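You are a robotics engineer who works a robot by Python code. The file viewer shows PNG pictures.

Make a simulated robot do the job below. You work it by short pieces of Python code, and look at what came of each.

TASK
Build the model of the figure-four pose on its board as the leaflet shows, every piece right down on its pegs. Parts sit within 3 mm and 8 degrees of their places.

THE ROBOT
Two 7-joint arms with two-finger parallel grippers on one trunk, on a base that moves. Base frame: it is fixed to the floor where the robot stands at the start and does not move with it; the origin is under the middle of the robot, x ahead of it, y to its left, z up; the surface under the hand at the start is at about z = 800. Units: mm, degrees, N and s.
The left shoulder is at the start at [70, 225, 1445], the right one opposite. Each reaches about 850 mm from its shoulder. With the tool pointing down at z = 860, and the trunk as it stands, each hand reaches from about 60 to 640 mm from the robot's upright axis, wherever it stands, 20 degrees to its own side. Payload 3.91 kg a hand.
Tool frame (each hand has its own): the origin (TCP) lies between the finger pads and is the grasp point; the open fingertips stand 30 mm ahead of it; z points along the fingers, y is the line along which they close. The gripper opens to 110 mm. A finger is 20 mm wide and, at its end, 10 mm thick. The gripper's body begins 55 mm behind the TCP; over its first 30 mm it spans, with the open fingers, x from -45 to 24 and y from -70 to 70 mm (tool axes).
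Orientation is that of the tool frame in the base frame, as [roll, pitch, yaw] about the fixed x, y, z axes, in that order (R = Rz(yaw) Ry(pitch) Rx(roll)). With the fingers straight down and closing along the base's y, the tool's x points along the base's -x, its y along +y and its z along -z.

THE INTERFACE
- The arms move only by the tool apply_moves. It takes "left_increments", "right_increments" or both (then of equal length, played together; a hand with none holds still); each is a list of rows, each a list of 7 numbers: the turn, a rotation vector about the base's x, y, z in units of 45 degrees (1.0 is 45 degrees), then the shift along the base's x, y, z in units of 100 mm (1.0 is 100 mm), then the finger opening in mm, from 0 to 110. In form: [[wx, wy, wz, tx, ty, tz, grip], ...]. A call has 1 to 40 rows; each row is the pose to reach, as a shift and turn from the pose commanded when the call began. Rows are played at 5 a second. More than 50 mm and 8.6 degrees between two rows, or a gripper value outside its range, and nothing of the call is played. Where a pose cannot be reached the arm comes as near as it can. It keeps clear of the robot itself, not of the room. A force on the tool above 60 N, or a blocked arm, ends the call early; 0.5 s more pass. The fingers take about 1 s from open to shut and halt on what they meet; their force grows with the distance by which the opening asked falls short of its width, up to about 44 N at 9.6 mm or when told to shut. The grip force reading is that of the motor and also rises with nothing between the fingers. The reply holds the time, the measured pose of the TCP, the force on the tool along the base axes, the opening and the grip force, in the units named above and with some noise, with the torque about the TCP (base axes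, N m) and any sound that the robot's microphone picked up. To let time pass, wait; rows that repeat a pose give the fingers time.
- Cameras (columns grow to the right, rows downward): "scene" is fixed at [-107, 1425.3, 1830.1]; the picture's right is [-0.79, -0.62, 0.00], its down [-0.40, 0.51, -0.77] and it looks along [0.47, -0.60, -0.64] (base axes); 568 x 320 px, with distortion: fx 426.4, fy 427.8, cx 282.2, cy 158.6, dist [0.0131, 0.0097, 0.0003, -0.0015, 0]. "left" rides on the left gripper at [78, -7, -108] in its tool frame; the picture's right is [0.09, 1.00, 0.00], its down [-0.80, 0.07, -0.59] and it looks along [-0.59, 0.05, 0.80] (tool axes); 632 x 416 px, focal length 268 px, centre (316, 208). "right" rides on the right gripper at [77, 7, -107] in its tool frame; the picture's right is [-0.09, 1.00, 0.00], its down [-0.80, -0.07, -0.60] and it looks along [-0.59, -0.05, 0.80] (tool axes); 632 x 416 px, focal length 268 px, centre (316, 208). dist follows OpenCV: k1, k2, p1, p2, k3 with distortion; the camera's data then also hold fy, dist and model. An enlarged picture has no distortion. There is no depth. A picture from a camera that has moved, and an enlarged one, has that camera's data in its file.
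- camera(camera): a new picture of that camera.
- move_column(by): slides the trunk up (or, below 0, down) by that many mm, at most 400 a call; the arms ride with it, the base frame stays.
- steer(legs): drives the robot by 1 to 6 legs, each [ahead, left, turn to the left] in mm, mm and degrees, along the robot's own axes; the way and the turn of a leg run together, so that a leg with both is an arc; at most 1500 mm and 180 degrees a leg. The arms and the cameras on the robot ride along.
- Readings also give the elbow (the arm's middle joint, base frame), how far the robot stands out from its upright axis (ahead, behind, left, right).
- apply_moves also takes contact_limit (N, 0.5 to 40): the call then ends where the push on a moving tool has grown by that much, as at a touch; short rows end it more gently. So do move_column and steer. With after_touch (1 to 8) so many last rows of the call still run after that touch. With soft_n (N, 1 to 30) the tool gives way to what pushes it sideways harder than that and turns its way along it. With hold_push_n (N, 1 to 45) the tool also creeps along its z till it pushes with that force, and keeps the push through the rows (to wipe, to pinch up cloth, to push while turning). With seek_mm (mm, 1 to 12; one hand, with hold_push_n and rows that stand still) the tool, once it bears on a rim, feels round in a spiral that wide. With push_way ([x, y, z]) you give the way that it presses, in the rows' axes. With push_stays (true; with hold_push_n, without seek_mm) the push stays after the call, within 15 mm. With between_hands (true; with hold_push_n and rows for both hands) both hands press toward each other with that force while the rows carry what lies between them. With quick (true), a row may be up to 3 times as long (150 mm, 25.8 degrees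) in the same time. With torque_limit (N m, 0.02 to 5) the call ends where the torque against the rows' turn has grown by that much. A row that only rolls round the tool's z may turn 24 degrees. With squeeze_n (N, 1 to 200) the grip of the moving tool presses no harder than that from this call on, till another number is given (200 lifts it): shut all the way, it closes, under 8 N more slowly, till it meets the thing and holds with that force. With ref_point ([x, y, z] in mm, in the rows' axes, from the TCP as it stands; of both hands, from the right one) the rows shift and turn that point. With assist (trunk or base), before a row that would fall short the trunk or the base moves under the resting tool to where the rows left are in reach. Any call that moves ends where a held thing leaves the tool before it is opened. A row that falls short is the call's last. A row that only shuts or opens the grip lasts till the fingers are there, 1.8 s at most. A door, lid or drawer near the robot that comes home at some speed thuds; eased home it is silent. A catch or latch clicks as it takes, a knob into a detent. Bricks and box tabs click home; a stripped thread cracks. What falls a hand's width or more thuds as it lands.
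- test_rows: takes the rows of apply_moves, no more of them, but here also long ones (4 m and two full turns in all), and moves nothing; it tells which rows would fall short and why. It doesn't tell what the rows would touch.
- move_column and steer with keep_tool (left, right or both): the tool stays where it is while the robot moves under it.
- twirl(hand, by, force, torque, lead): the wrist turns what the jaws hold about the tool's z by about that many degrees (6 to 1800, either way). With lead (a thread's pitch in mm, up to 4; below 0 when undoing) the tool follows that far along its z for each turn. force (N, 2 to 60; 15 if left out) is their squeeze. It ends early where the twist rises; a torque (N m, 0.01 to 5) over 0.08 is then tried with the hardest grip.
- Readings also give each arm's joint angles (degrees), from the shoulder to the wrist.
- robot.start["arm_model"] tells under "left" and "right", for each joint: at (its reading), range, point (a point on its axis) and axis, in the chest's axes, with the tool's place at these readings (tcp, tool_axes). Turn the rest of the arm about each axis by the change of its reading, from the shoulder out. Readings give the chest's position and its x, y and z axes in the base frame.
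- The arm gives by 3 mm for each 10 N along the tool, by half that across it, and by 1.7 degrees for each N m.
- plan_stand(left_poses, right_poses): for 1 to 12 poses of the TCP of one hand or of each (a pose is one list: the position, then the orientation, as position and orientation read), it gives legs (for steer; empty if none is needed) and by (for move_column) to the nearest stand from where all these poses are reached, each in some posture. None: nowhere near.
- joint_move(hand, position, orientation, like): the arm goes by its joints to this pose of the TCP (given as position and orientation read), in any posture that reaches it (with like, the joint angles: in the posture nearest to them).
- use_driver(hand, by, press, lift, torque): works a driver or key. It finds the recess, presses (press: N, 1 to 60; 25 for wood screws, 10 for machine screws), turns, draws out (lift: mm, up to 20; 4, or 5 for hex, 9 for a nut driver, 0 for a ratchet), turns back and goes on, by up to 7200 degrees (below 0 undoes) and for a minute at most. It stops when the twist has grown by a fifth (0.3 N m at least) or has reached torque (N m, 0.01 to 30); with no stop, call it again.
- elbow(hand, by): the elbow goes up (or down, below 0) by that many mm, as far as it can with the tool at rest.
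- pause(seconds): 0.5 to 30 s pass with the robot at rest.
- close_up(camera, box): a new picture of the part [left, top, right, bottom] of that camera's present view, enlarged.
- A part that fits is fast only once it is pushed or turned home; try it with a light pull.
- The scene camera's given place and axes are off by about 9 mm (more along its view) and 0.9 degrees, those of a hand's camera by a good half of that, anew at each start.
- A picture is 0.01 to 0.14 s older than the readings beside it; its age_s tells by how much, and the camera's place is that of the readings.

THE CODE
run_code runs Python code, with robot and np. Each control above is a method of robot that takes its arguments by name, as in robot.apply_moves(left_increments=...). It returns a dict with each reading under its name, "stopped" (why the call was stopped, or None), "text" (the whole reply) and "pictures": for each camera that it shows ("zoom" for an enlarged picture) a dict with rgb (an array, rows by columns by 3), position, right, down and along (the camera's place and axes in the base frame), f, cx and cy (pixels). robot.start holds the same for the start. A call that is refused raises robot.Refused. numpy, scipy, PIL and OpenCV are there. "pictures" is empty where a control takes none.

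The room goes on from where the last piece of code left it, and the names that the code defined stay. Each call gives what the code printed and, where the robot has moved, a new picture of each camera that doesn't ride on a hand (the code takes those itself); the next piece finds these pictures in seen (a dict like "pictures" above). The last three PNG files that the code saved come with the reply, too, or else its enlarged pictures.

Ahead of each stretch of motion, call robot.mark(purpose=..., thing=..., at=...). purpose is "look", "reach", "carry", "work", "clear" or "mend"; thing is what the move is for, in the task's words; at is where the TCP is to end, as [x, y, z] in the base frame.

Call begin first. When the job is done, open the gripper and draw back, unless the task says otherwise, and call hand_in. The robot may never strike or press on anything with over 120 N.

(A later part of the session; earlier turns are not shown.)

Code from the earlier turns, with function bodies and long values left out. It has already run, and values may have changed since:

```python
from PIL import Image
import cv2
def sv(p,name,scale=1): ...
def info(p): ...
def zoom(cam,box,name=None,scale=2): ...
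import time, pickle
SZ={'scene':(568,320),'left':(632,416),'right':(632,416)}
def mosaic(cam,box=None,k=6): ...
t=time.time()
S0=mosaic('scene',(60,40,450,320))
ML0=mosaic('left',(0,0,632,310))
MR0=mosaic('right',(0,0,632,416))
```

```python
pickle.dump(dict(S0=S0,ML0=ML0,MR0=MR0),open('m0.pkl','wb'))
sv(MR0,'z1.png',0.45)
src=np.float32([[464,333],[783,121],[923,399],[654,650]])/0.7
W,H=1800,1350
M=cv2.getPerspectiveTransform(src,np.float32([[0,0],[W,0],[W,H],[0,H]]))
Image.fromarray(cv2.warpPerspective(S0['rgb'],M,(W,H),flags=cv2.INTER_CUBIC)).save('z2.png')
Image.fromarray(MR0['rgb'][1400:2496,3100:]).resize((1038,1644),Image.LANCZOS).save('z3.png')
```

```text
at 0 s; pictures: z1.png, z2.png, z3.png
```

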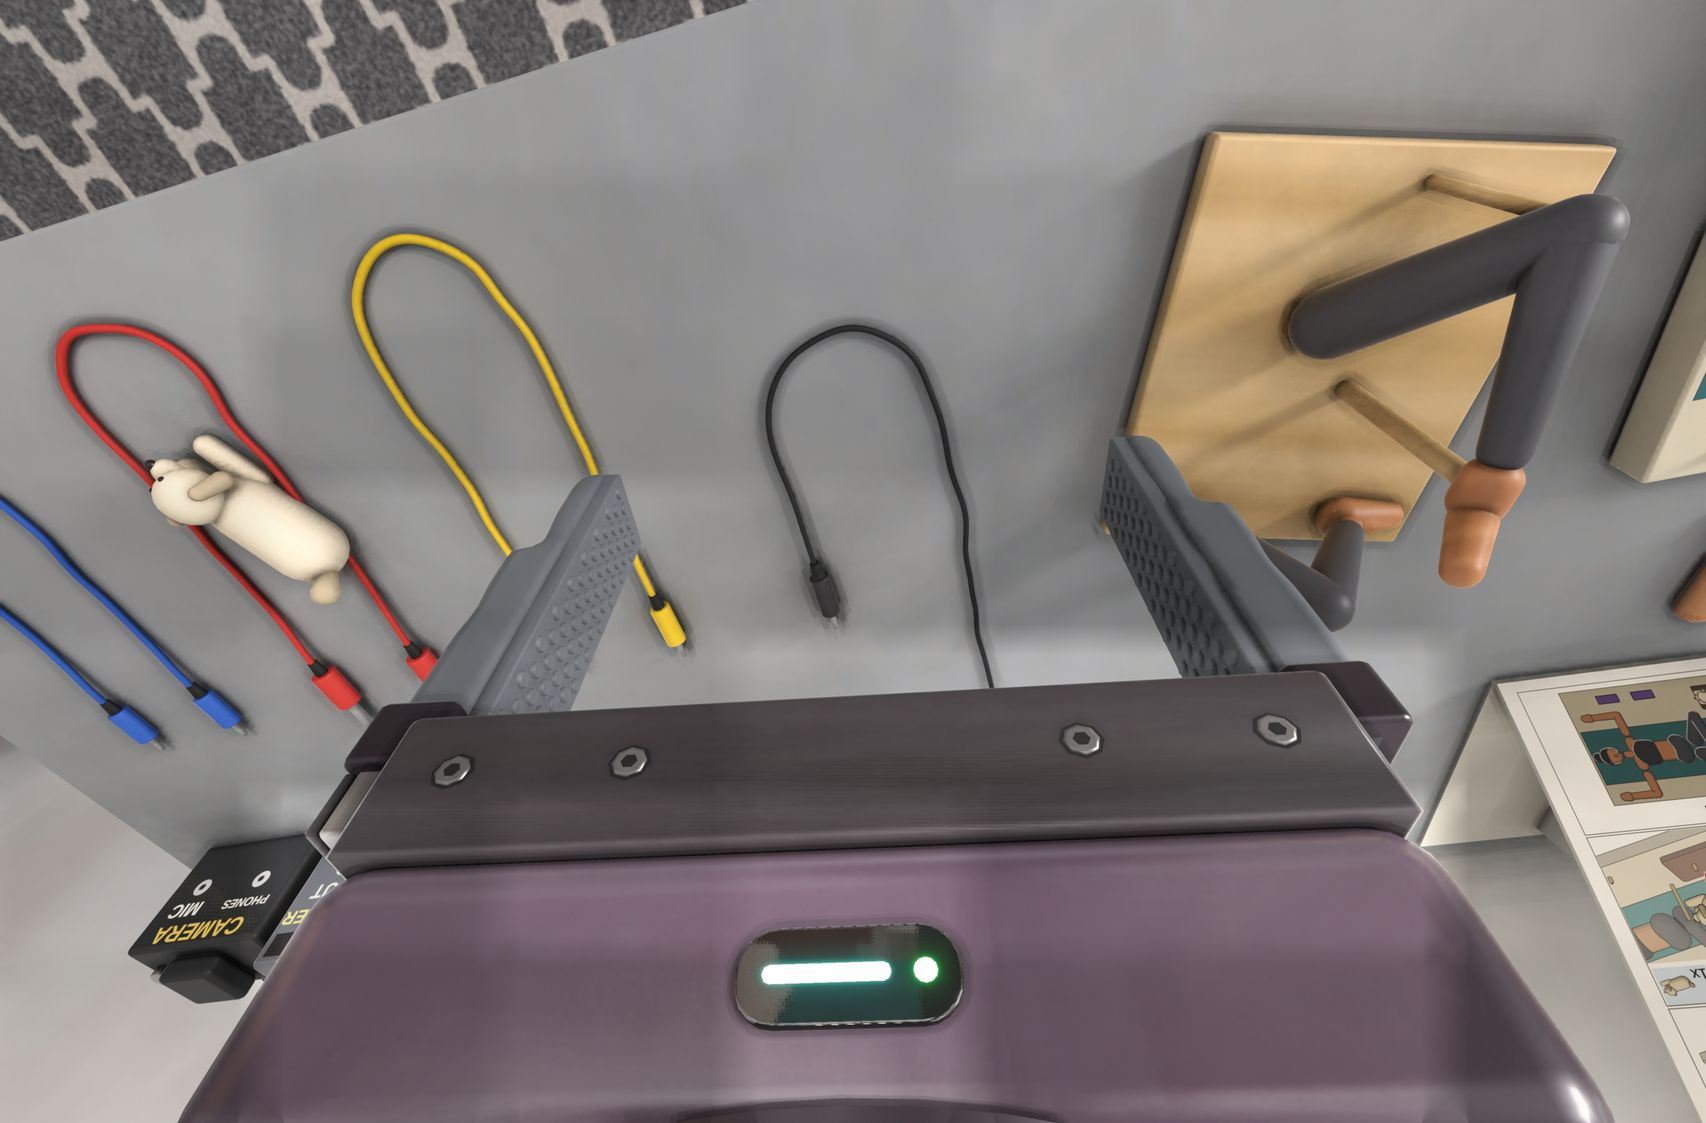

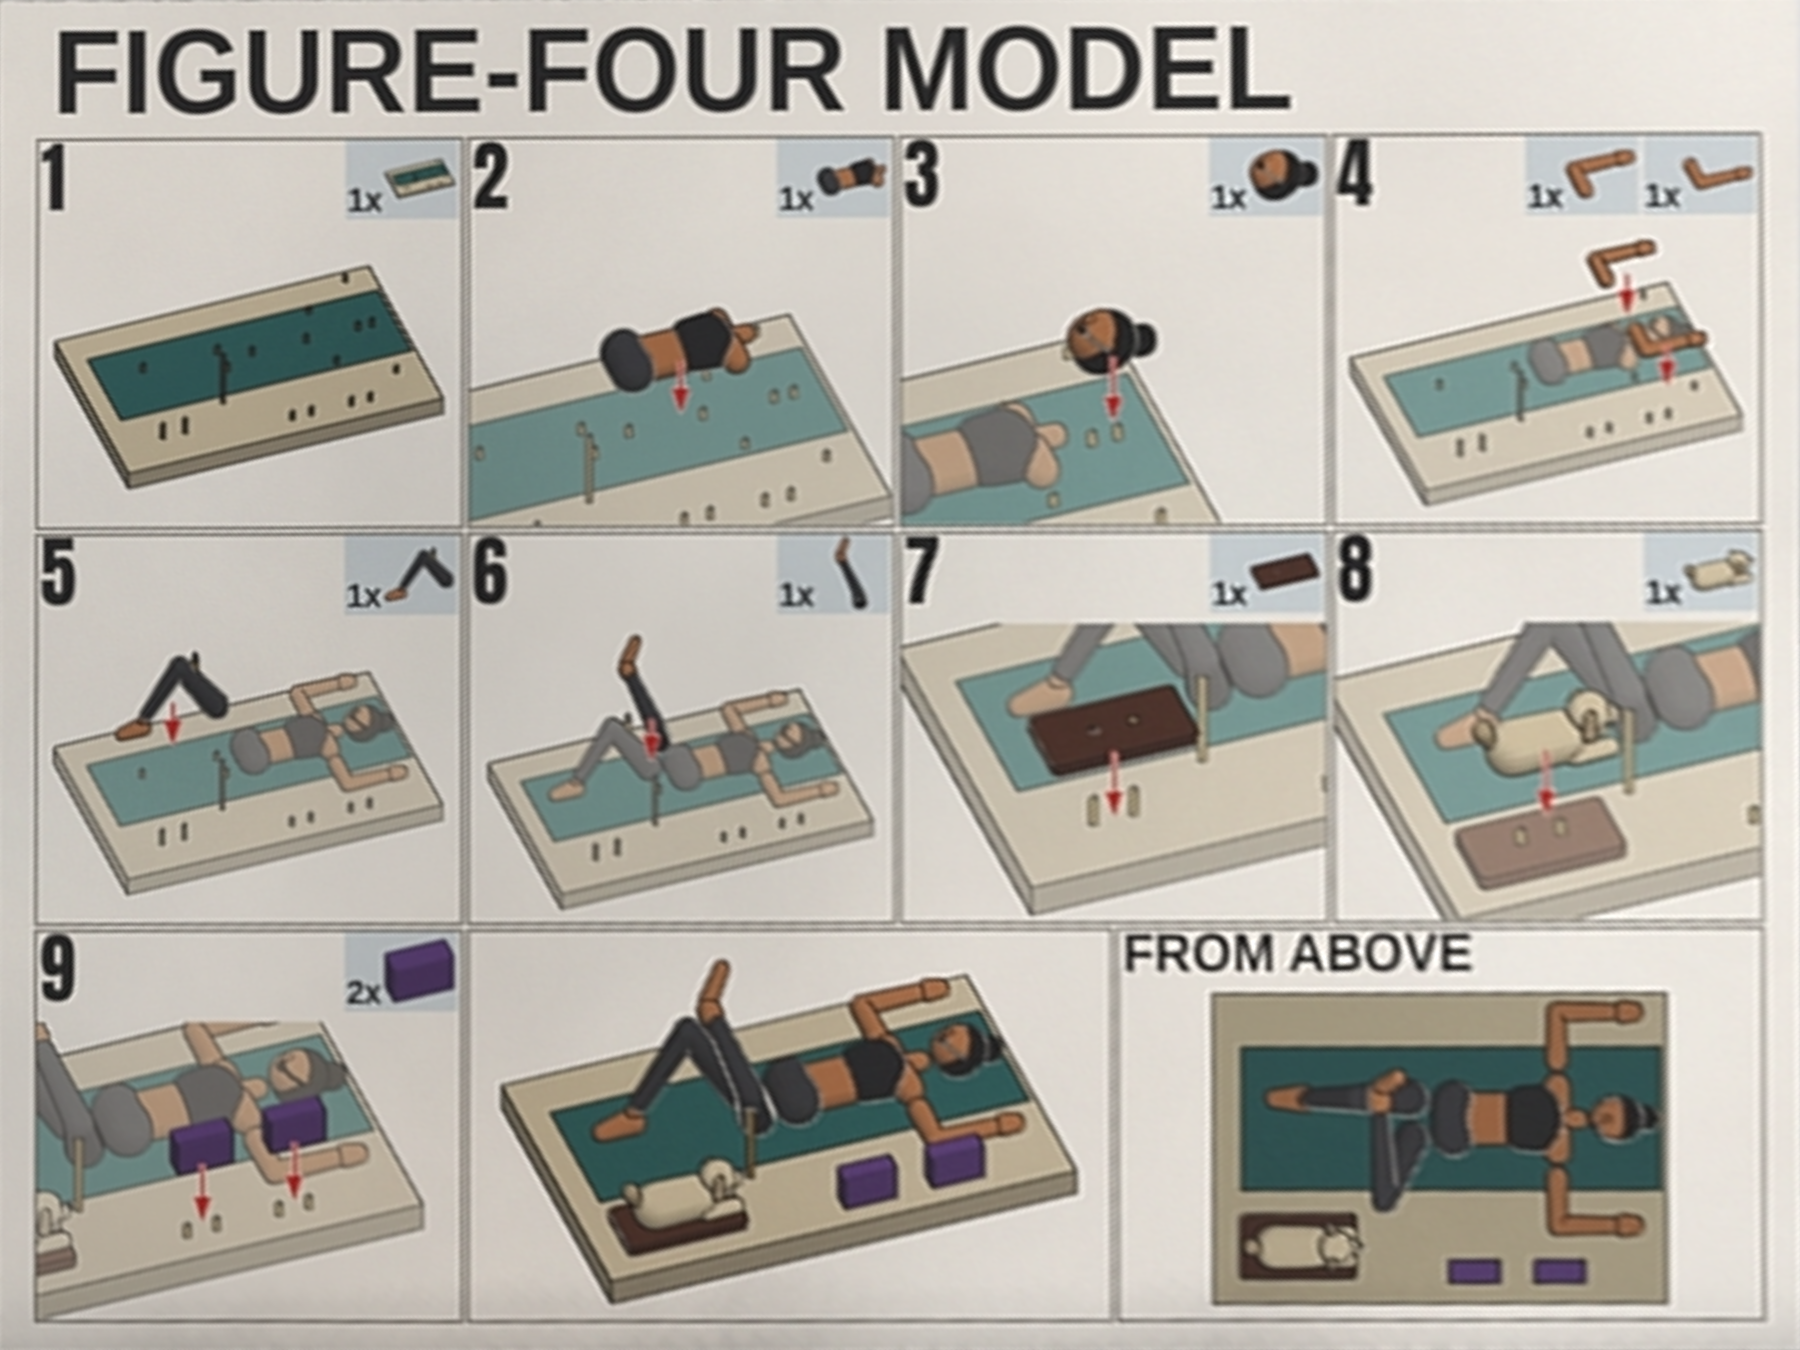

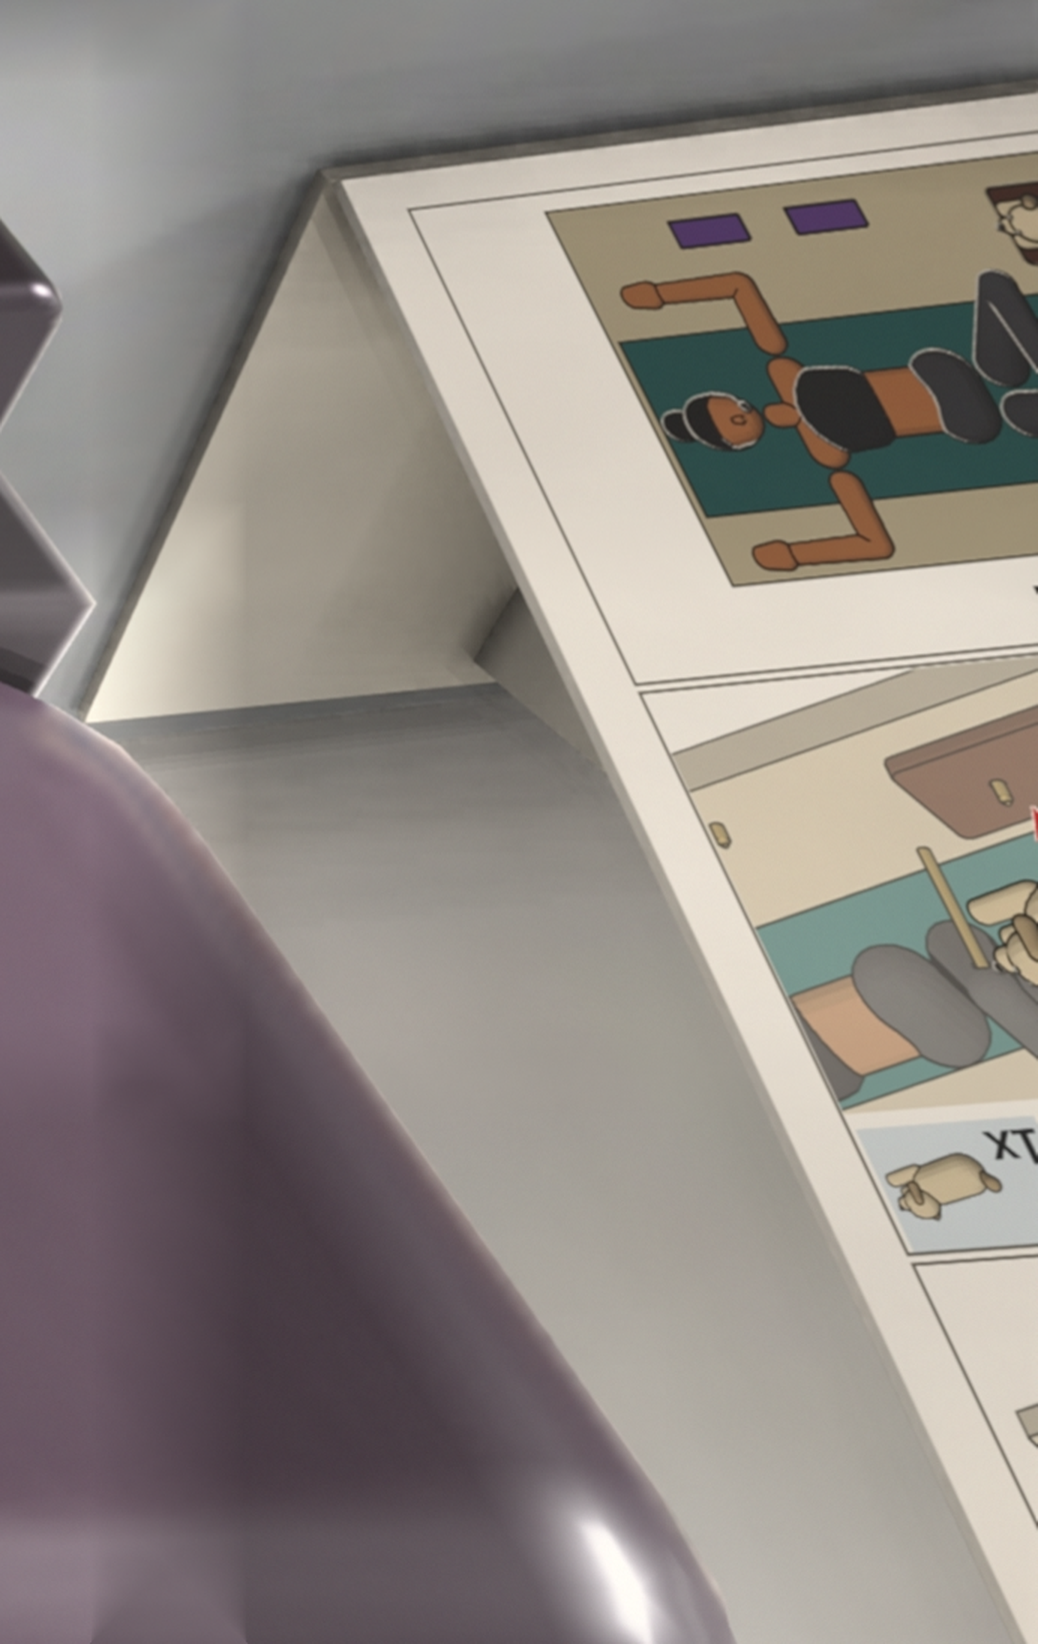

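```python
open('geo.py','w').write('''
import numpy as np, cv2
from PIL import Image, ImageDraw
from scipy.spatial.transform import Rotation as Rot
from scipy.optimize import least_squares
def camR(p):
    R=np.stack([p['right'],p['down'],p['along']],1).astype(float)
    u,s,vt=np.linalg.svd(R); return u@vt
def ray(p,uv):
    uv=np.asarray(uv,float)
    d=np.stack([(uv[...,0]-p['cx'])/p['f'],(uv[...,1]-p['cy'])/p['f'],np.ones(uv.shape[:-1])],-1)@camR(p).T
    return d/np.linalg.norm(d,axis=-1,keepdims=True)
def hit(p,uv,z):
    d=ray(p,uv); t=(z-p['position'][2])/d[...,2]; return p['position']+d*t[...,None]
def proj(p,X):
    c=(np.asarray(X,float)-p['position'])@camR(p)
    return np.stack([p['cx']+p['f']*c[...,0]/c[...,2],p['cy']+p['f']*c[...,1]/c[...,2]],-1)
def tri(obs):
    A=np.zeros((3,3));b=np.zeros(3)
    for p,uv in obs:
        d=ray(p,uv);M=np.eye(3)-np.outer(d,d);A+=M;b+=M@p['position']
    X=np.linalg.solve(A,b)
    return X,[float(np.linalg.norm(np.cross(X-p['position'],ray(p,uv)))) for p,uv in obs]
def crop(p,box,name=None,s=2,step=50,pts=None,grid=True):
    x0,y0,x1,y1=[int(v) for v in box]
    im=Image.fromarray(p['rgb']).crop((x0,y0,x1,y1)).resize((int((x1-x0)*s),int((y1-y0)*s)),Image.BICUBIC)
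    d=ImageDraw.Draw(im)
    if grid:
        for x in range((x0//step+1)*step,x1,step):
            d.line([((x-x0+.5)*s,0),((x-x0+.5)*s,8)],fill=(255,0,0)); d.text(((x-x0)*s-10,10),str(x),fill=(255,0,0))
        for y in range((y0//step+1)*step,y1,step):
            d.line([(0,(y-y0+.5)*s),(8,(y-y0+.5)*s)],fill=(255,0,0)); d.text((10,(y-y0)*s-5),str(y),fill=(255,0,0))
    if pts is not None:
        for q in np.asarray(pts).reshape(-1,2):
            a,b=(q[0]-x0+.5)*s,(q[1]-y0+.5)*s
            d.ellipse([a-1,b-1,a+1,b+1],fill=(255,0,255))
    if name: im.save(name)
    return im
def ortho(p,z,x0,x1,y0,y1,res=0.25):
    xs=np.arange(x1,x0,-res); ys=np.arange(y1,y0,-res)
    X,Y=np.meshgrid(xs,ys,indexing='ij')
    uv=proj(p,np.stack([X,Y,np.full_like(X,z)],-1)).astype(np.float32)
    return cv2.remap(p['rgb'],uv[...,0],uv[...,1],cv2.INTER_CUBIC)
def sheet(ims,name,cols=2):
    w=max(i.width for i in ims);h=max(i.height for i in ims);rows=(len(ims)+cols-1)//cols
    o=Image.new('RGB',(w*cols,h*rows))
    for k,i in enumerate(ims): o.paste(i,((k%cols)*w,(k//cols)*h))
    o.save(name)
''')
exec(open('geo.py').read())
np.set_printoptions(precision=2,suppress=True,linewidth=160)
s=lambda u,v:(S0,np.array([u,v])/0.7); l=lambda u,v:(ML0,np.array([u,v])*2.); r_=lambda u,v:(MR0,np.array([u,v])/0.45)
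for n,o in dict(m1=[s(1108,455),l(697,555)],m2=[s(1230,493),l(635,343)],m3=[s(1045,759),l(1424,290)],m4=[s(907,705),l(1362,518)],
  b1=[s(1066,440),l(709,617)],b2=[s(1333,523),l(557,107)],b3=[s(1146,826),l(1556,30)],rod=[s(1132,598),l(1189,328)],
  h1=[s(964,854),l(1611,299)],h2=[s(1002,860),l(1620,239)],st1=[s(1350,399),l(176,277),r_(1214,133)],st2=[s(1251,470),l(534,342),r_(1614,148)],
  torso=[s(402,896),l(1752,760)],head=[s(489,924),l(1850,690)],knee=[s(1289,362),l(275,410),r_(1597,220)],dog=[s(1483,163),r_(150,463)]).items():
    print(n,*tri(o))
for n,uv,z in [('blockA',(937,270),825),('blockB',(789,720),825),('armA_el',(1036,343),808),('armA_sh',(997,349),808),('armA_h',(1019,311),808),('armB_el',(917,462),808),('armB_sh',(891,484),808),('armB_h',(972,487),808),('hip',(280,845),815),('lf1',(654,650),800),('lf2',(923,402),800),('edge1',(1010,1170),800),('edge2',(1625,97),800)]:
    print(n,hit(*s(*uv),z))
```

```text
m1 [594.04 273.96 776.47] [13.207576598146664, 13.207576598146979]
m2 [472.73 245.66 764.31] [7.1252174391978595, 7.125217439197679]
m3 [399.19 649.49 803.09] [6.844754511597691, 6.844754511597608]
m4 [520.92 667.84 803.34] [9.753419092622508, 9.753419092622407]
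b1 [638.3  279.85 779.61] [14.713170652018585, 14.7131706520187]
b2 [369.45 225.3  764.41] [0.5368859772273742, 0.536885977227323]
b3 [298.56 659.29 804.76] [3.489680890474669, 3.4896808904746637]
rod [410.46 519.25 868.34] [6.488350053952988, 6.488350053952748]
h1 [397.67 752.5  791.54] [6.407101702450298, 6.407101702450156]
h2 [371.31 740.6  792.24] [5.660154912592832, 5.660154912592819]
st1 [454.86  55.88 793.58] [23.14583504698175, 17.520547710513917, 18.07403155274526]
st2 [474.21 216.03 791.54] [20.183518916562512, 11.233486523100673, 18.755815075435613]
torso [ 690.01 1030.35  800.3 ] [10.135847937198026, 10.13584793719811]
head [ 605.95 1018.1   822.18] [8.905730823682806, 8.905730823683122]
knee [480.85 145.3  877.89] [22.942832887171107, 16.07047135432448, 15.238504311558541]
dog [ 585.17 -534.35  730.93] [18.546731377054996, 18.546731377054932]
blockA [856.4  187.58 825.  ]
blockB [557.6  754.15 825.  ]
armA_el [713.43 211.14 808.  ]
armA_sh [737.78 243.28 808.  ]
armA_h [759.93 175.71 808.  ]
armB_el [689.2  431.62 808.  ]
armB_sh [687.97 470.72 808.  ]
armB_h [628.13 429.28 808.  ]
hip [ 770.86 1063.69  815.  ]
lf1 [712.1  747.19 800.  ]
lf2 [747.97 348.4  800.  ]
edge1 [215.05 936.56 800.  ]
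edge2 [ 456.4  -669.33  800.  ]
at 0 s; pictures: none, as the robot has not moved
```

```python
pegL=dict(bk1a=(765,170),bk1b=(822,166),bk2a=(944,157),bk2b=(1002,153),dg1=(1312,188),dg2=(1381,184),handN=(680,275),shN=(827,355),hd1=(721,459),hd2=(756,457),t1=(883,449),t2=(1019,441),hipN=(1094,404),hipF=(1092,466),foot=(1276,456),shF=(855,534),handF=(761,598),rodb=(1153,285),rodt=(1187,326))
ims=[crop(ML0,(2*u-45,2*v-45,2*u+45,2*v+45),s=4,step=20) for u,v in pegL.values()]
sheet(ims,'z1.png',5)
pegS=dict(bk1a=(1271,563),bk1b=(1261,579),bk2a=(1238,615),bk2b=(1227,633),dg1=(1137,718),dg2=(1122,742),handN=(1249,519),shN=(1179,544),hd1=(1156,486),hd2=(1148,497),t1=(1116,539),t2=(1081,585),hipN=(1080,619),hipF=(1042,605),foot=(989,675),shF=(1075,510),handF=(1064,460),rodb=(1128,660),rodt=(1132,602))
ims=[crop(S0,(u/.7-22,v/.7-22,u/.7+23,v/.7+23),s=8,step=10) for u,v in pegS.values()]
sheet(ims,'z2.png',5)
full=robot.close_up(camera='scene',box=[330,0,568,320])['pictures']['zoom']
SR=mosaic('scene',(380,0,568,320),k=3); sv(SR,'z3.png',1.2)
```

```text
at 0 s; pictures: z1.png, z2.png, z3.png
```

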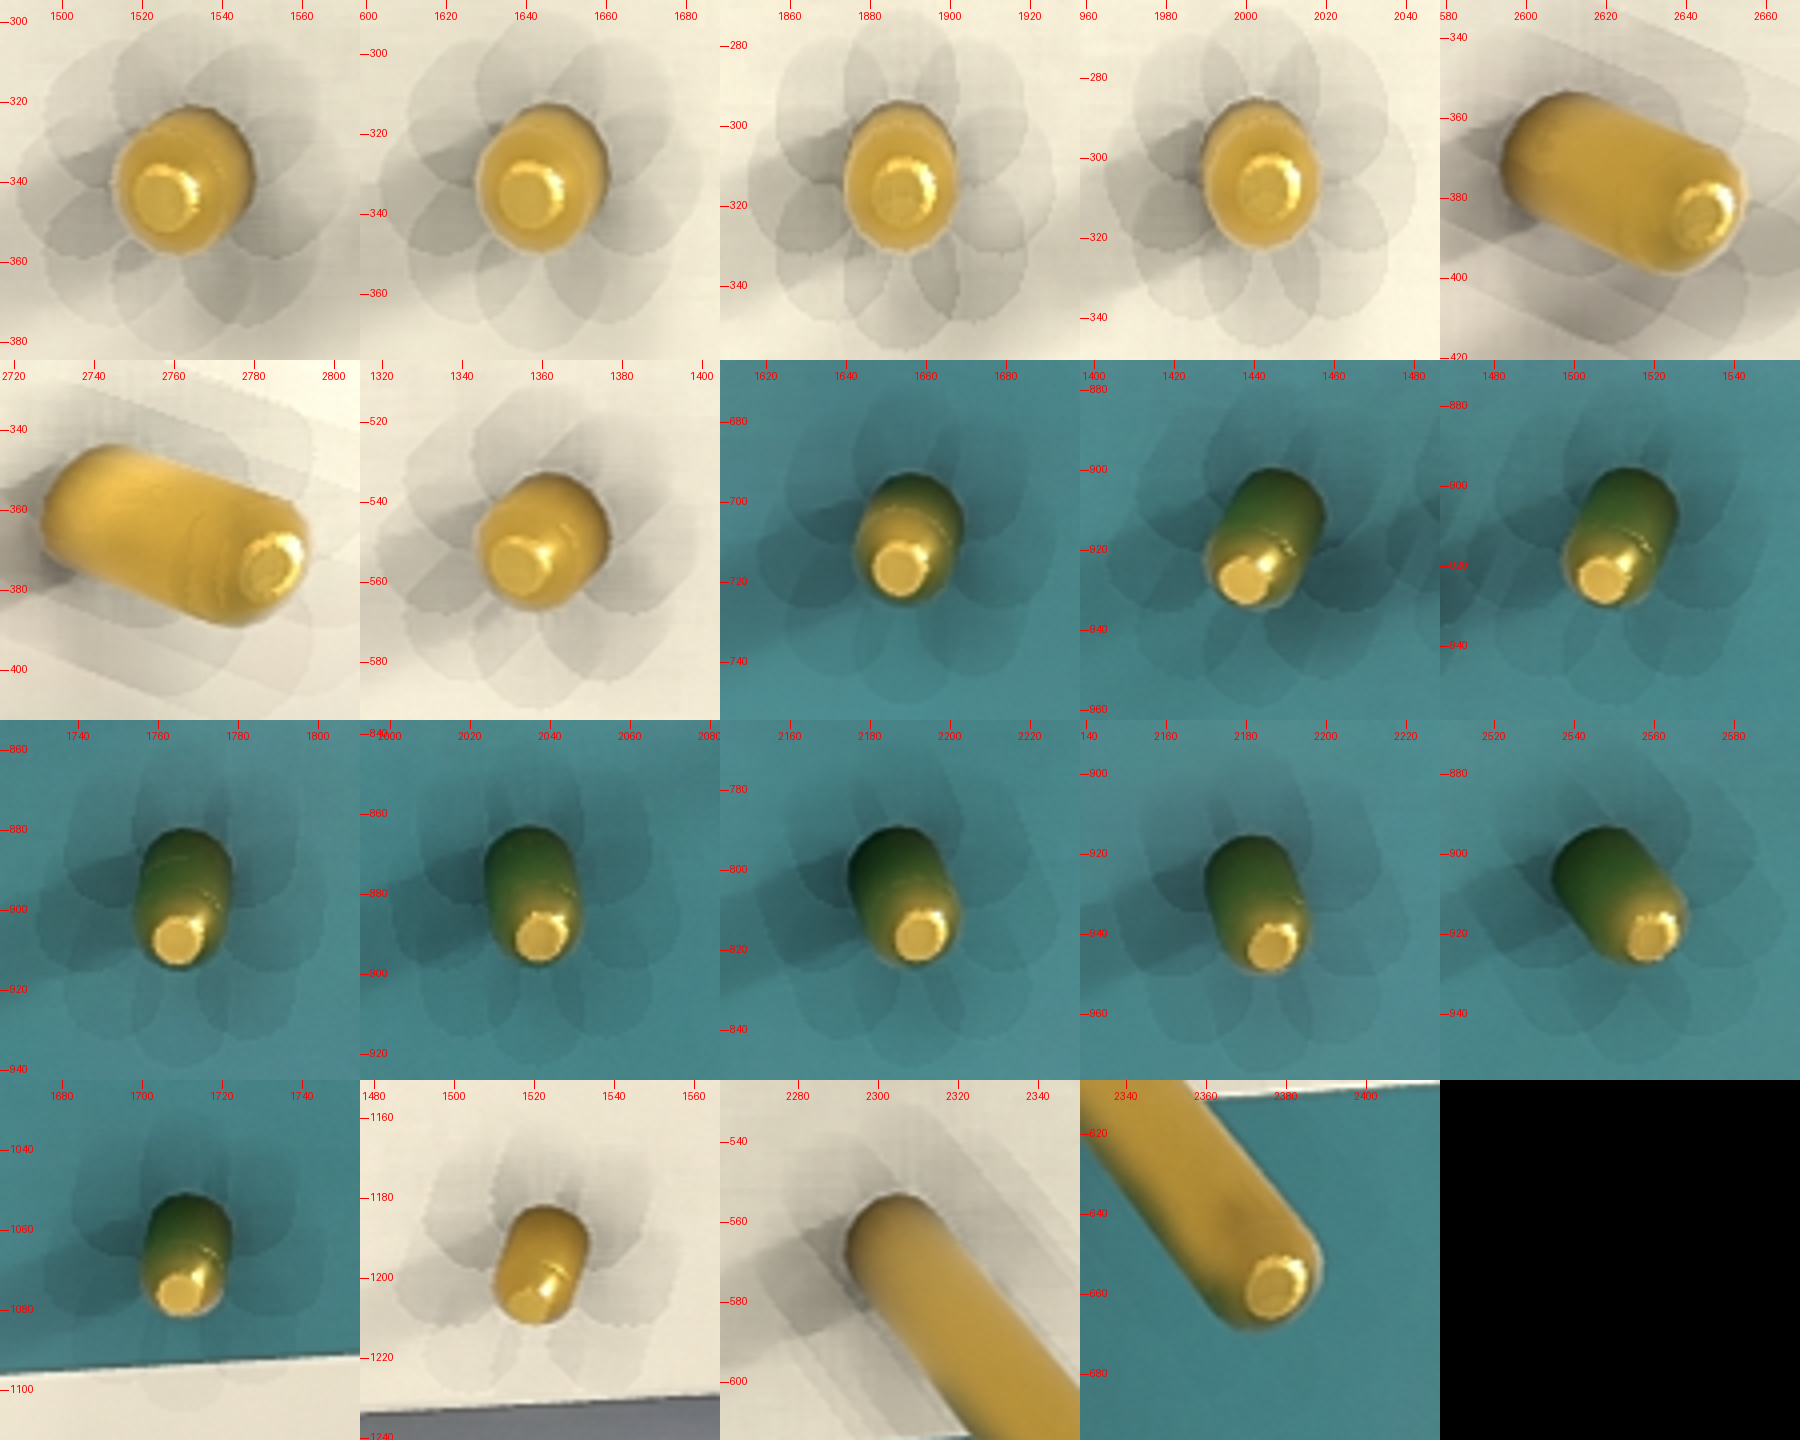

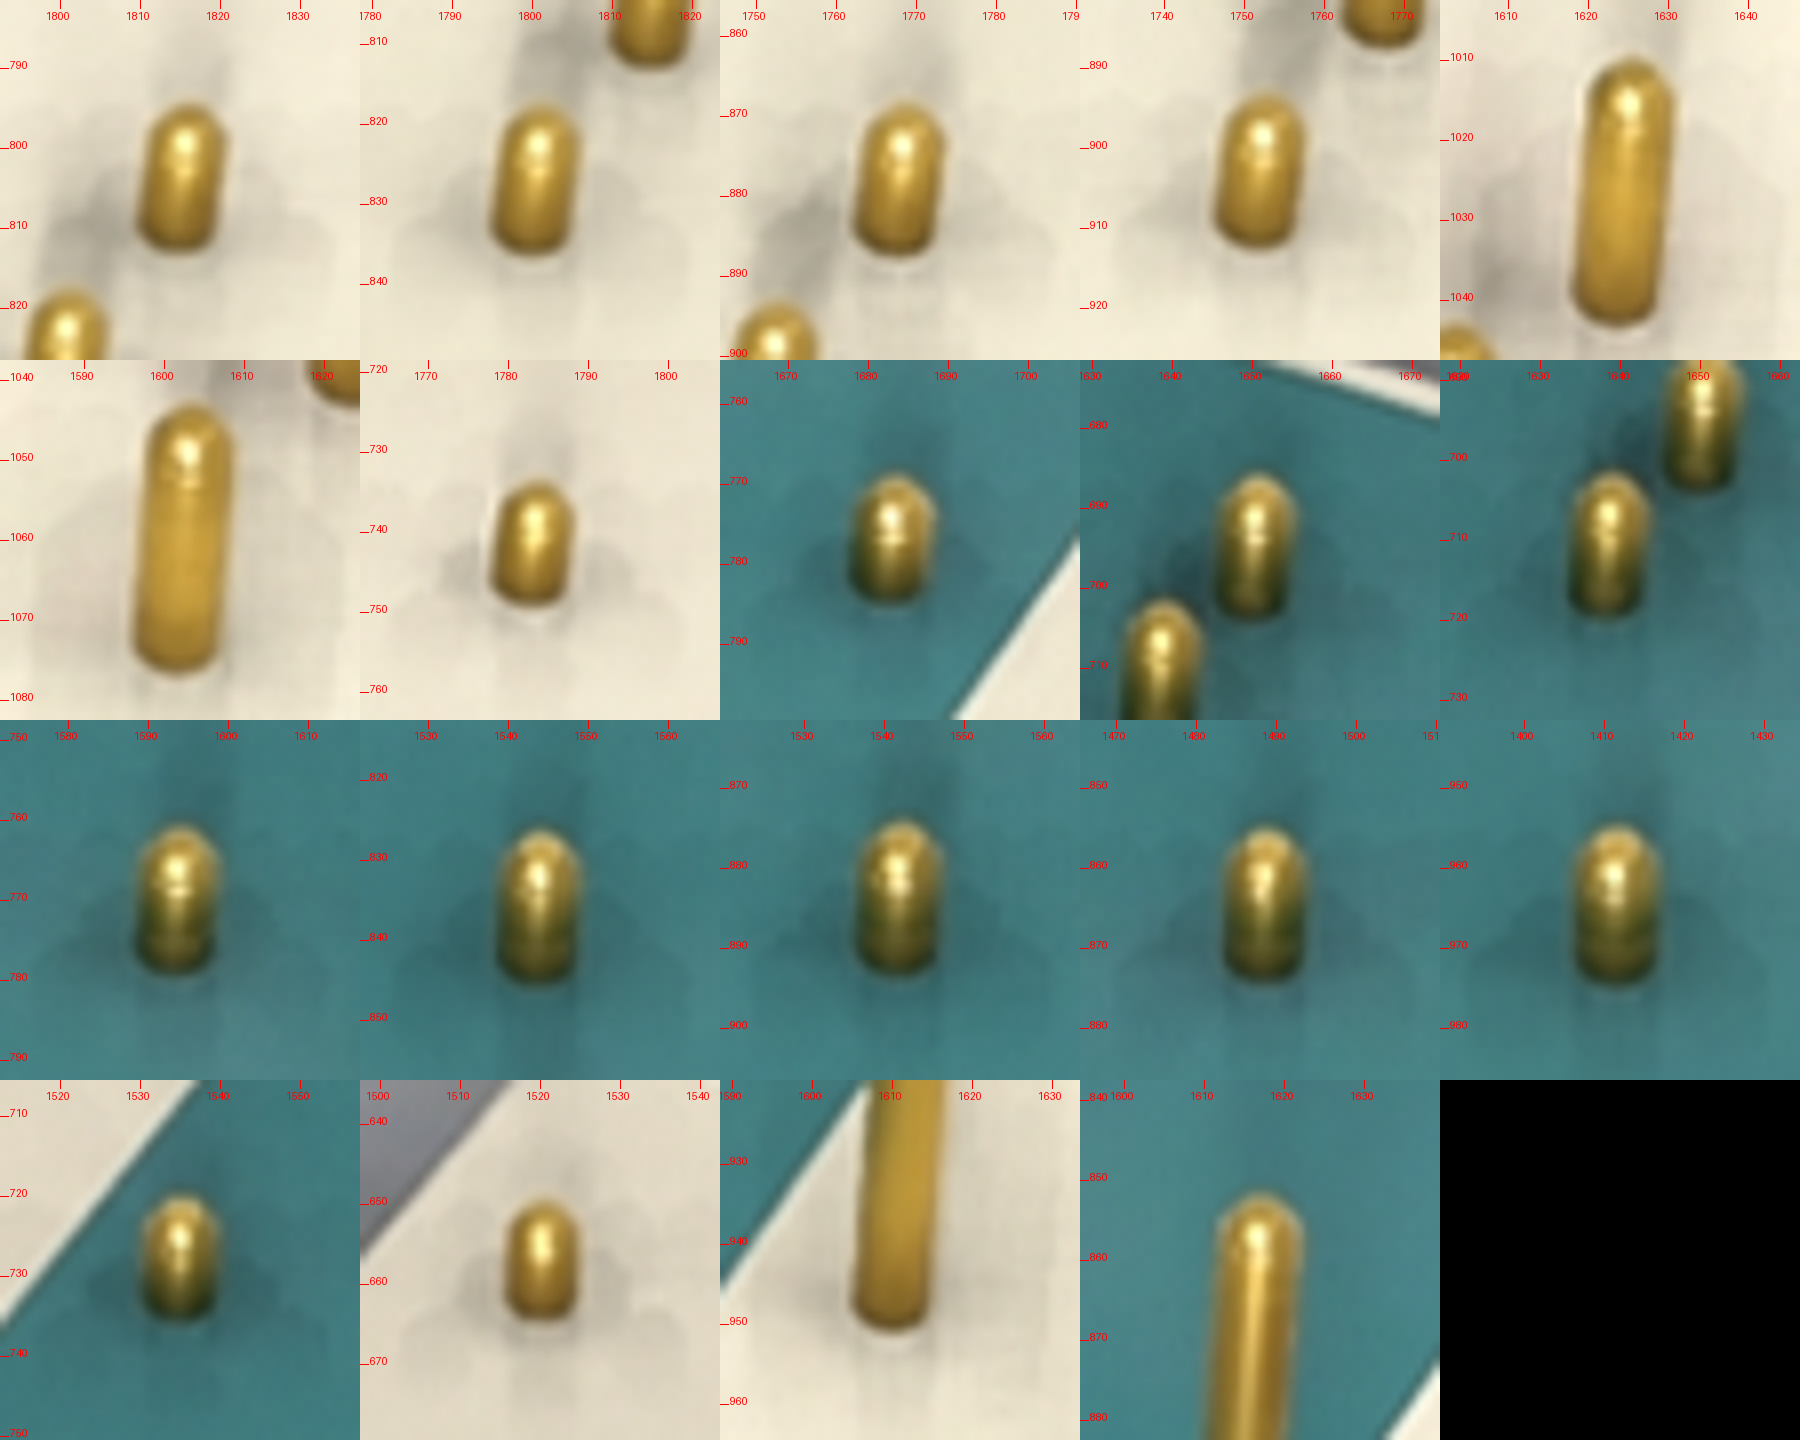

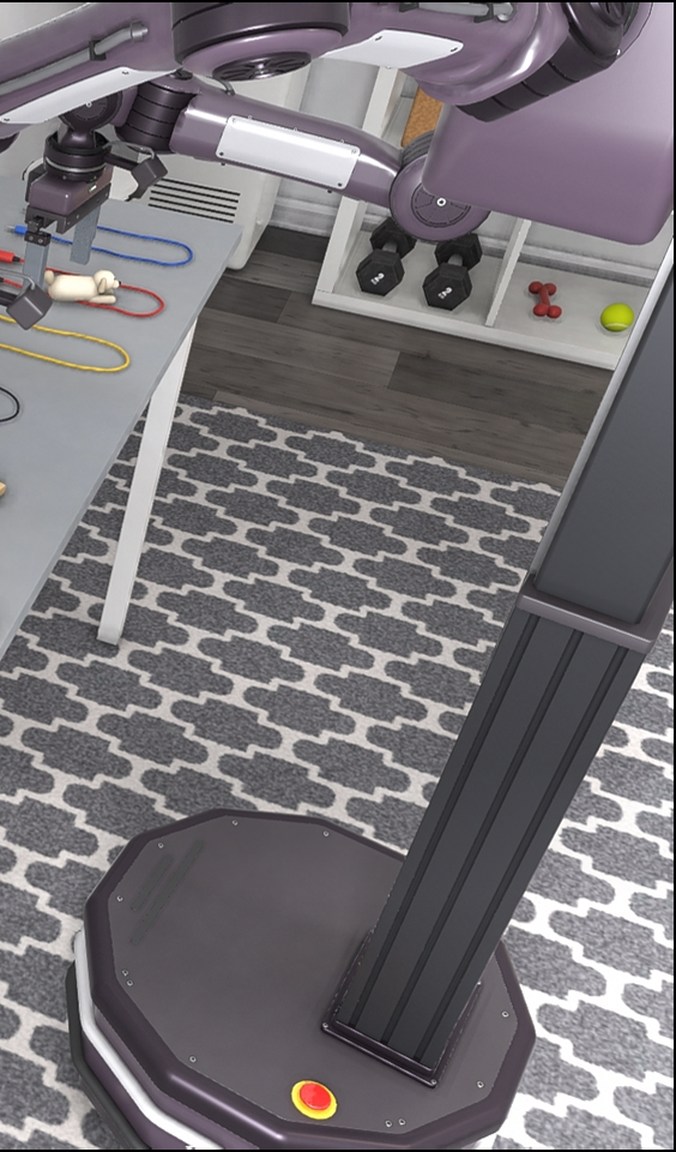

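```python
open('fit.py','w').write('''
from scipy.ndimage import map_coordinates, gaussian_filter1d
def fib(n):
    i=np.arange(n)+.5; z=1-2*i/n; a=np.pi*(1+5**.5)*i; r=np.sqrt(1-z*z)
    return np.stack([r*np.cos(a),r*np.sin(a),z],1)
ANG=np.linspace(0,2*np.pi,48,endpoint=False); CIR=np.stack([np.cos(ANG),np.sin(ANG)],1)
def circ(x,y,z,r): return np.c_[CIR*r+[x,y],np.full(len(CIR),z)]
# a primitive is a list of items whose convex hull it is: ('s',centre,3x3 shape matrix) or ('p',points)
def sph(c,r): return ('s',np.asarray(c,float),np.eye(3)*r)
def ell(c,r,R=np.eye(3)): return ('s',np.asarray(c,float),R@np.diag(r))
def pts(P): return ('p',np.asarray(P,float))
def xf(prims,T):
    R=T[:3,:3];t=T[:3,3]
    return [[('s',R@i[1]+t,R@i[2]) if i[0]=='s' else ('p',i[1]@R.T+t) for i in pr] for pr in prims]
def contour(p,it):
    if it[0]=='p': return it[1]
    c,A=it[1],it[2]
    if p.get('ortho'): e=A.T@np.zeros(3)+np.linalg.solve(A,p['dir']); e/=np.linalg.norm(e); k=0.
    else:
        e=np.linalg.solve(A,p['position']-c); d=np.linalg.norm(e); e/=d; k=1/d
    a=np.cross(e,[0.31,0.52,0.17]); a/=np.linalg.norm(a); b=np.cross(e,a)
    return c+((CIR[:,:1]*a+CIR[:,1:]*b)*np.sqrt(1-k*k)*1.0014+e*k)@A.T
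def pj(p,X):
    if p.get('ortho'): return np.asarray(X)@p['A'].T+p['b']
    c=(X-p['position'])@p['R'] if 'R' in p else (X-p['position'])@camR(p)
    c[...,2]=np.maximum(c[...,2],5)
    return np.stack([p['cx']+p['f']*c[...,0]/c[...,2],p['cy']+p['f']*c[...,1]/c[...,2]],-1)
def hull(p,pr):
    uv=pj(p,np.vstack([contour(p,i) for i in pr]))
    idx=cv2.convexHull((uv-uv.mean(0)).astype(np.float32),returnPoints=False)[:,0]
    V=uv[idx]; E=np.roll(V,-1,0)-V; L=np.linalg.norm(E,axis=1); ok=L>1e-3; V=V[ok];E=E[ok];L=L[ok]
    N=np.stack([E[:,1],-E[:,0]],1)/L[:,None]
    if np.sum((V-V.mean(0))*N)<0: N=-N
    return V,E,L,N
def sd(h,q):
    V,E,L,N=h
    return (q@N.T-(V*N).sum(1)).max(1)
def samples(h,step):
    V,E,L,N=h; c=np.r_[0,np.cumsum(L)]; s=np.arange(step/2,c[-1],step); i=np.searchsorted(c,s,side='right')-1
    return V[i]+E[i]*((s-c[i])/L[i])[:,None],N[i]
def findedge(p,q,n,w,thr=6):
    t=np.arange(-w-3,w+3.01,0.5); P=q[:,None]+n[:,None]*t[None,:,None]; tg=np.stack([-n[:,1],n[:,0]],1)
    prof=0
    for o in (-1.5,0,1.5):
        Q=(P+tg[:,None]*o).astype(np.float32)
        prof=prof+cv2.remap(p['rgb'],Q[...,0],Q[...,1],cv2.INTER_LINEAR,borderMode=cv2.BORDER_REPLICATE).astype(float)/3
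    g=gaussian_filter1d(prof,1.6,axis=1,order=1)*2
    g=np.sqrt((g**2).sum(2)+2*((g-g.mean(2,keepdims=True))**2).sum(2))
    gw=g*np.exp(-0.5*(t/(w*1.0))**2); gw[:,:6]=0; gw[:,-6:]=0
    k=gw.argmax(1).clip(1,len(t)-2); r=np.arange(len(q)); a,b,c=g[r,k-1],g[r,k],g[r,k+1]
    ok=(b>thr)&(b>=a-0.02*b)&(b>=c-0.02*b)
    off=np.clip(0.5*(a-c)/np.minimum(a-2*b+c,-1e-6),-1,1)
    H,W=p['rgb'].shape[:2]; e=q+n*(t[k]+off*.5)[:,None]
    ok&=(e[:,0]>4)&(e[:,1]>4)&(e[:,0]<W-5)&(e[:,1]<H-5)
    return e,ok
def edges(p,prims,w,step=5,union=True,occ=(),thr=6,skip=(),margin=2):
    hs=[hull(p,pr) for pr in prims]; ho=[hull(p,pr) for pr in occ]; out=[]; H,W=p['rgb'].shape[:2]
    for k,h in enumerate(hs):
        if k in skip: continue
        q,n=samples(h,step if np.isscalar(step) else step[k])
        ok=(q[:,0]>6)&(q[:,1]>6)&(q[:,0]<W-7)&(q[:,1]<H-7)
        if union:
            for j,g in enumerate(hs):
                if j!=k: ok&=sd(g,q)>margin
        for g in ho: ok&=sd(g,q)>margin+2
        if 'mask' in p and ok.any():
            qi=q.astype(int); ok&=~p['mask'][qi[:,1].clip(0,H-1),qi[:,0].clip(0,W-1)]
        if ok.sum()==0: continue
        e,o=findedge(p,q[ok],n[ok],w,thr)
        if o.any(): out.append((k,e[o]))
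    return out
def resid(p,prims,ed):
    return np.concatenate([sd(hull(p,prims[k]),e) for k,e in ed]) if ed else np.zeros(0)
def draw(p,prims,name=None,box=None,s=None,ed=None,union=True,pad=40,size=900):
    hs=[hull(p,pr) for pr in prims]; Q=[]
    for k,h in enumerate(hs):
        q,n=samples(h,3)
        if union:
            for j,g in enumerate(hs):
                if j!=k and len(q): q=q[sd(g,q)>0]
        Q.append(q)
    Q=np.vstack(Q); H,W=p['rgb'].shape[:2]
    if box is None: box=(max(0,Q[:,0].min()-pad),max(0,Q[:,1].min()-pad),min(W,Q[:,0].max()+pad),min(H,Q[:,1].max()+pad))
    box=[int(b) for b in box]
    if s is None: s=size/max(box[2]-box[0],box[3]-box[1])
    im=crop(p,box,s=s,step=50 if s>1 else 200); d=ImageDraw.Draw(im)
    for q in Q:
        a,b=(q[0]-box[0]+.5)*s,(q[1]-box[1]+.5)*s; d.rectangle([a-.5,b-.5,a+.5,b+.5],fill=(255,0,255))
    if ed:
        for k,e in ed:
            for q in e:
                a,b=(q[0]-box[0]+.5)*s,(q[1]-box[1]+.5)*s; d.rectangle([a-.5,b-.5,a+.5,b+.5],fill=(0,255,0))
    if name: im.save(name)
    return im
def TT(t=(0,0,0),rv=(0,0,0)):
    T=np.eye(4);T[:3,:3]=Rot.from_rotvec(np.radians(rv)).as_matrix();T[:3,3]=t;return T
def T6(x): return TT(x[:3],x[3:6])
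def x6(T): return np.r_[T[:3,3],np.degrees(Rot.from_matrix(T[:3,:3]).as_rotvec())]
def Tpose(pos,rpy):
    T=np.eye(4);T[:3,:3]=Rot.from_euler('xyz',rpy,degrees=True).as_matrix();T[:3,3]=pos;return T
def Tcam(p):
    T=np.eye(4);T[:3,:3]=camR(p);T[:3,3]=p['position'];return T
def withT(p,T):
    q=dict(p);q['position']=T[:3,3].copy();q['right'],q['down'],q['along']=T[:3,0],T[:3,1],T[:3,2];q['R']=T[:3,:3].copy();return q
def ap(T,X): return np.asarray(X,float)@T[:3,:3].T+T[:3,3]
inv=np.linalg.inv
''')
exec(open('fit.py').read())
# manual picks: peg tip centres (tile coordinates of the sheets)
tileL=[(163,200),(528,196),(900,191),(1268,190),(1702,216),(271,567),(518,565),(900,568),(1244,582),(1603,582),(178,941),(541,937),(921,935),(1272,946),(1652,937),(180,1295),(526,1305),None,(1276,1287)]
tileS=[(189,113),(542,114),(907,113),(1269,104),(1633,69),(191,412),(539,491),(896,483),(1259,483),(1612,481),(181,835),(541,840),(903,832),(1266,837),(1618,835),(182,1205),(543,1210),None,(1260,1202)]
tipL={};tipS={}
for k,(n,(u,v)) in enumerate(pegL.items()):
    if tileL[k] is None: continue
    tipL[n]=np.array([int(2*u-45)+(tileL[k][0]%360)/4-.5,int(2*v-45)+(tileL[k][1]%360)/4-.5])
    u,v=pegS[n]; tipS[n]=np.array([int(u/.7-22)+(tileS[k][0]%360)/8-.5,int(v/.7-22)+(tileS[k][1]%360)/8-.5])
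names=list(tipL)
matL=np.array([[697,555],[635,343],[1424,290],[1362,518]])*2.; matS=np.array([[1108,455],[1230,493],[1045,759],[907,705]])/.7
hk={n:0 for n in names}; hk.update(handN=1,handF=1,shN=1,shF=1,dg1=2,dg2=2,rodt=3)
def unpack(x):
    TB=TT(x[:3],[0,0,x[3]]); cl=withT(ML0,Tcam(ML0)@T6(x[4:10])); cs=withT(S0,Tcam(S0)@T6(x[10:16]))
    a,b=x[16:18]; mat=np.array([[a,b,0],[a,-b,0],[-a,-b,0],[-a,b,0]]); hh=x[18:22]
    P=np.c_[x[22:].reshape(-1,2),[hh[hk[n]] for n in names]]
    return TB,cl,cs,mat,P
def f(x):
    TB,cl,cs,mat,P=unpack(x)
    return np.r_[(pj(cl,ap(TB,P))-[tipL[n] for n in names]).ravel(),(pj(cs,ap(TB,P))-[tipS[n] for n in names]).ravel()*2,(pj(cl,ap(TB,mat))-matL).ravel()/2,(pj(cs,ap(TB,mat))-matS).ravel(),x[4:7]/3,x[7:10]/.4,x[10:13]/7,x[13:16]/.6,(x[2]-818)/10]
TB0=TT([490,460,818],[0,0,-81]); P0=ap(inv(TB0),hit(ML0,np.array([tipL[n] for n in names]),830))
sol=least_squares(f,np.r_[490,460,818,-81,np.zeros(12),180,60,12,8,22,70,P0[:,:2].ravel()]); xb=sol.x
print(xb[:22],np.abs(sol.fun).max(),sol.fun.std())
TB,cl,cs,mat,P=unpack(xb)
for n,q in zip(names,P): print(n,q)
```

```text
[490.68 462.4  828.31 -81.41  -0.69   1.16   0.42  -0.08  -0.06   0.27   3.34   9.61  -0.62   1.65  -0.12   0.34 186.22  60.    11.04   8.77  21.39  70.66] 2.7417903785754234 0.5026461684931331
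bk1a [ 107.67 -128.47   11.04]
bk1b [  83.46 -128.49   11.04]
bk2a [  32.07 -128.58   11.04]
bk2b [   7.78 -128.51   11.04]
dg1 [-122.18 -107.3    21.39]
dg2 [-150.36 -107.24   21.39]
handN [155.14 -89.52   8.77]
shN [ 93.66 -49.17   8.77]
hd1 [157.05   0.3   11.04]
hd2 [138.88   0.35  11.04]
t1 [72.36  0.3  11.04]
t2 [ 2.9   0.34 11.04]
hipN [-35.43 -16.84  11.04]
hipF [-35.34  17.39  11.04]
foot [-130.44   17.42   11.04]
shF [93.56 49.88  8.77]
handF [154.92  89.82   8.77]
rodt [-60.29 -70.8   70.66]
at 0 s; pictures: none, as the robot has not moved
```

```python
def orthoT(p,T,u0,u1,v0,v1,z=0,res=0.25):
    U,V=np.meshgrid(np.arange(u0,u1,res),np.arange(v1,v0,-res))
    uv=pj(p,ap(T,np.stack([U,V,np.full_like(U,z)],-1))).astype(np.float32)
    return dict(rgb=cv2.remap(p['rgb'],uv[...,0],uv[...,1],cv2.INTER_CUBIC),ortho=True,dir=np.array([0,0,1.]),A=np.array([[1/res,0,0],[0,-1/res,0]]),b=np.array([-u0/res,v1/res]))
def gridimg(o,name=None,step=10,s=1,marks=None):
    im=Image.fromarray(o['rgb']); im=im.resize((int(im.width*s),int(im.height*s)),Image.BICUBIC); d=ImageDraw.Draw(im)
    H,W=o['rgb'].shape[:2]; k=o['A'][0,0]
    u0=-o['b'][0]/k;v1=o['b'][1]/k
    for u in np.arange(np.ceil(u0/step)*step,u0+W/k,step):
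        a=((u-u0)*k+.5)*s; d.line([(a,0),(a,8)],fill=(255,0,0)); d.text((a-8,10),'%d'%u,fill=(255,0,0))
    for v in np.arange(np.floor(v1/step)*step,v1-H/k,-step):
        a=((v1-v)*k+.5)*s; d.line([(0,a),(8,a)],fill=(255,0,0)); d.text((10,a-5),'%d'%v,fill=(255,0,0))
    if marks is not None:
        for q in marks:
            a,b=(pj(o,np.r_[q[:2],0])+.5)*s; r=3*k*s; d.ellipse([a-r,b-r,a+r,b+r],outline=(255,0,255))
    if name: im.save(name)
    return im
o=orthoT(cl,TB,-230,210,-170,130); gridimg(o,'z1.png',marks=P)
print(ap(inv(TB),hit(cl,np.array([[709,617],[557,107],[1556,30]])*2.,xb[2])))
print(ap(inv(TB),hit(cs,np.array([[1066,440],[1333,523],[1146,826],[842,706]])/.7,xb[2])))
crop(MR0,(3280,1430,3792,1900),'z2.png',s=3.5,step=20)
```

```text
[[ 190.22  103.62    0.  ]
 [ 189.69 -156.14    0.  ]
 [-210.4  -155.12    0.  ]]
[[ 187.57  103.84    0.  ]
 [ 190.22 -155.64    0.  ]
 [-209.8  -154.54    0.  ]
 [-212.26  103.43    0.  ]]
at 0 s; pictures: z1.png, z2.png
```

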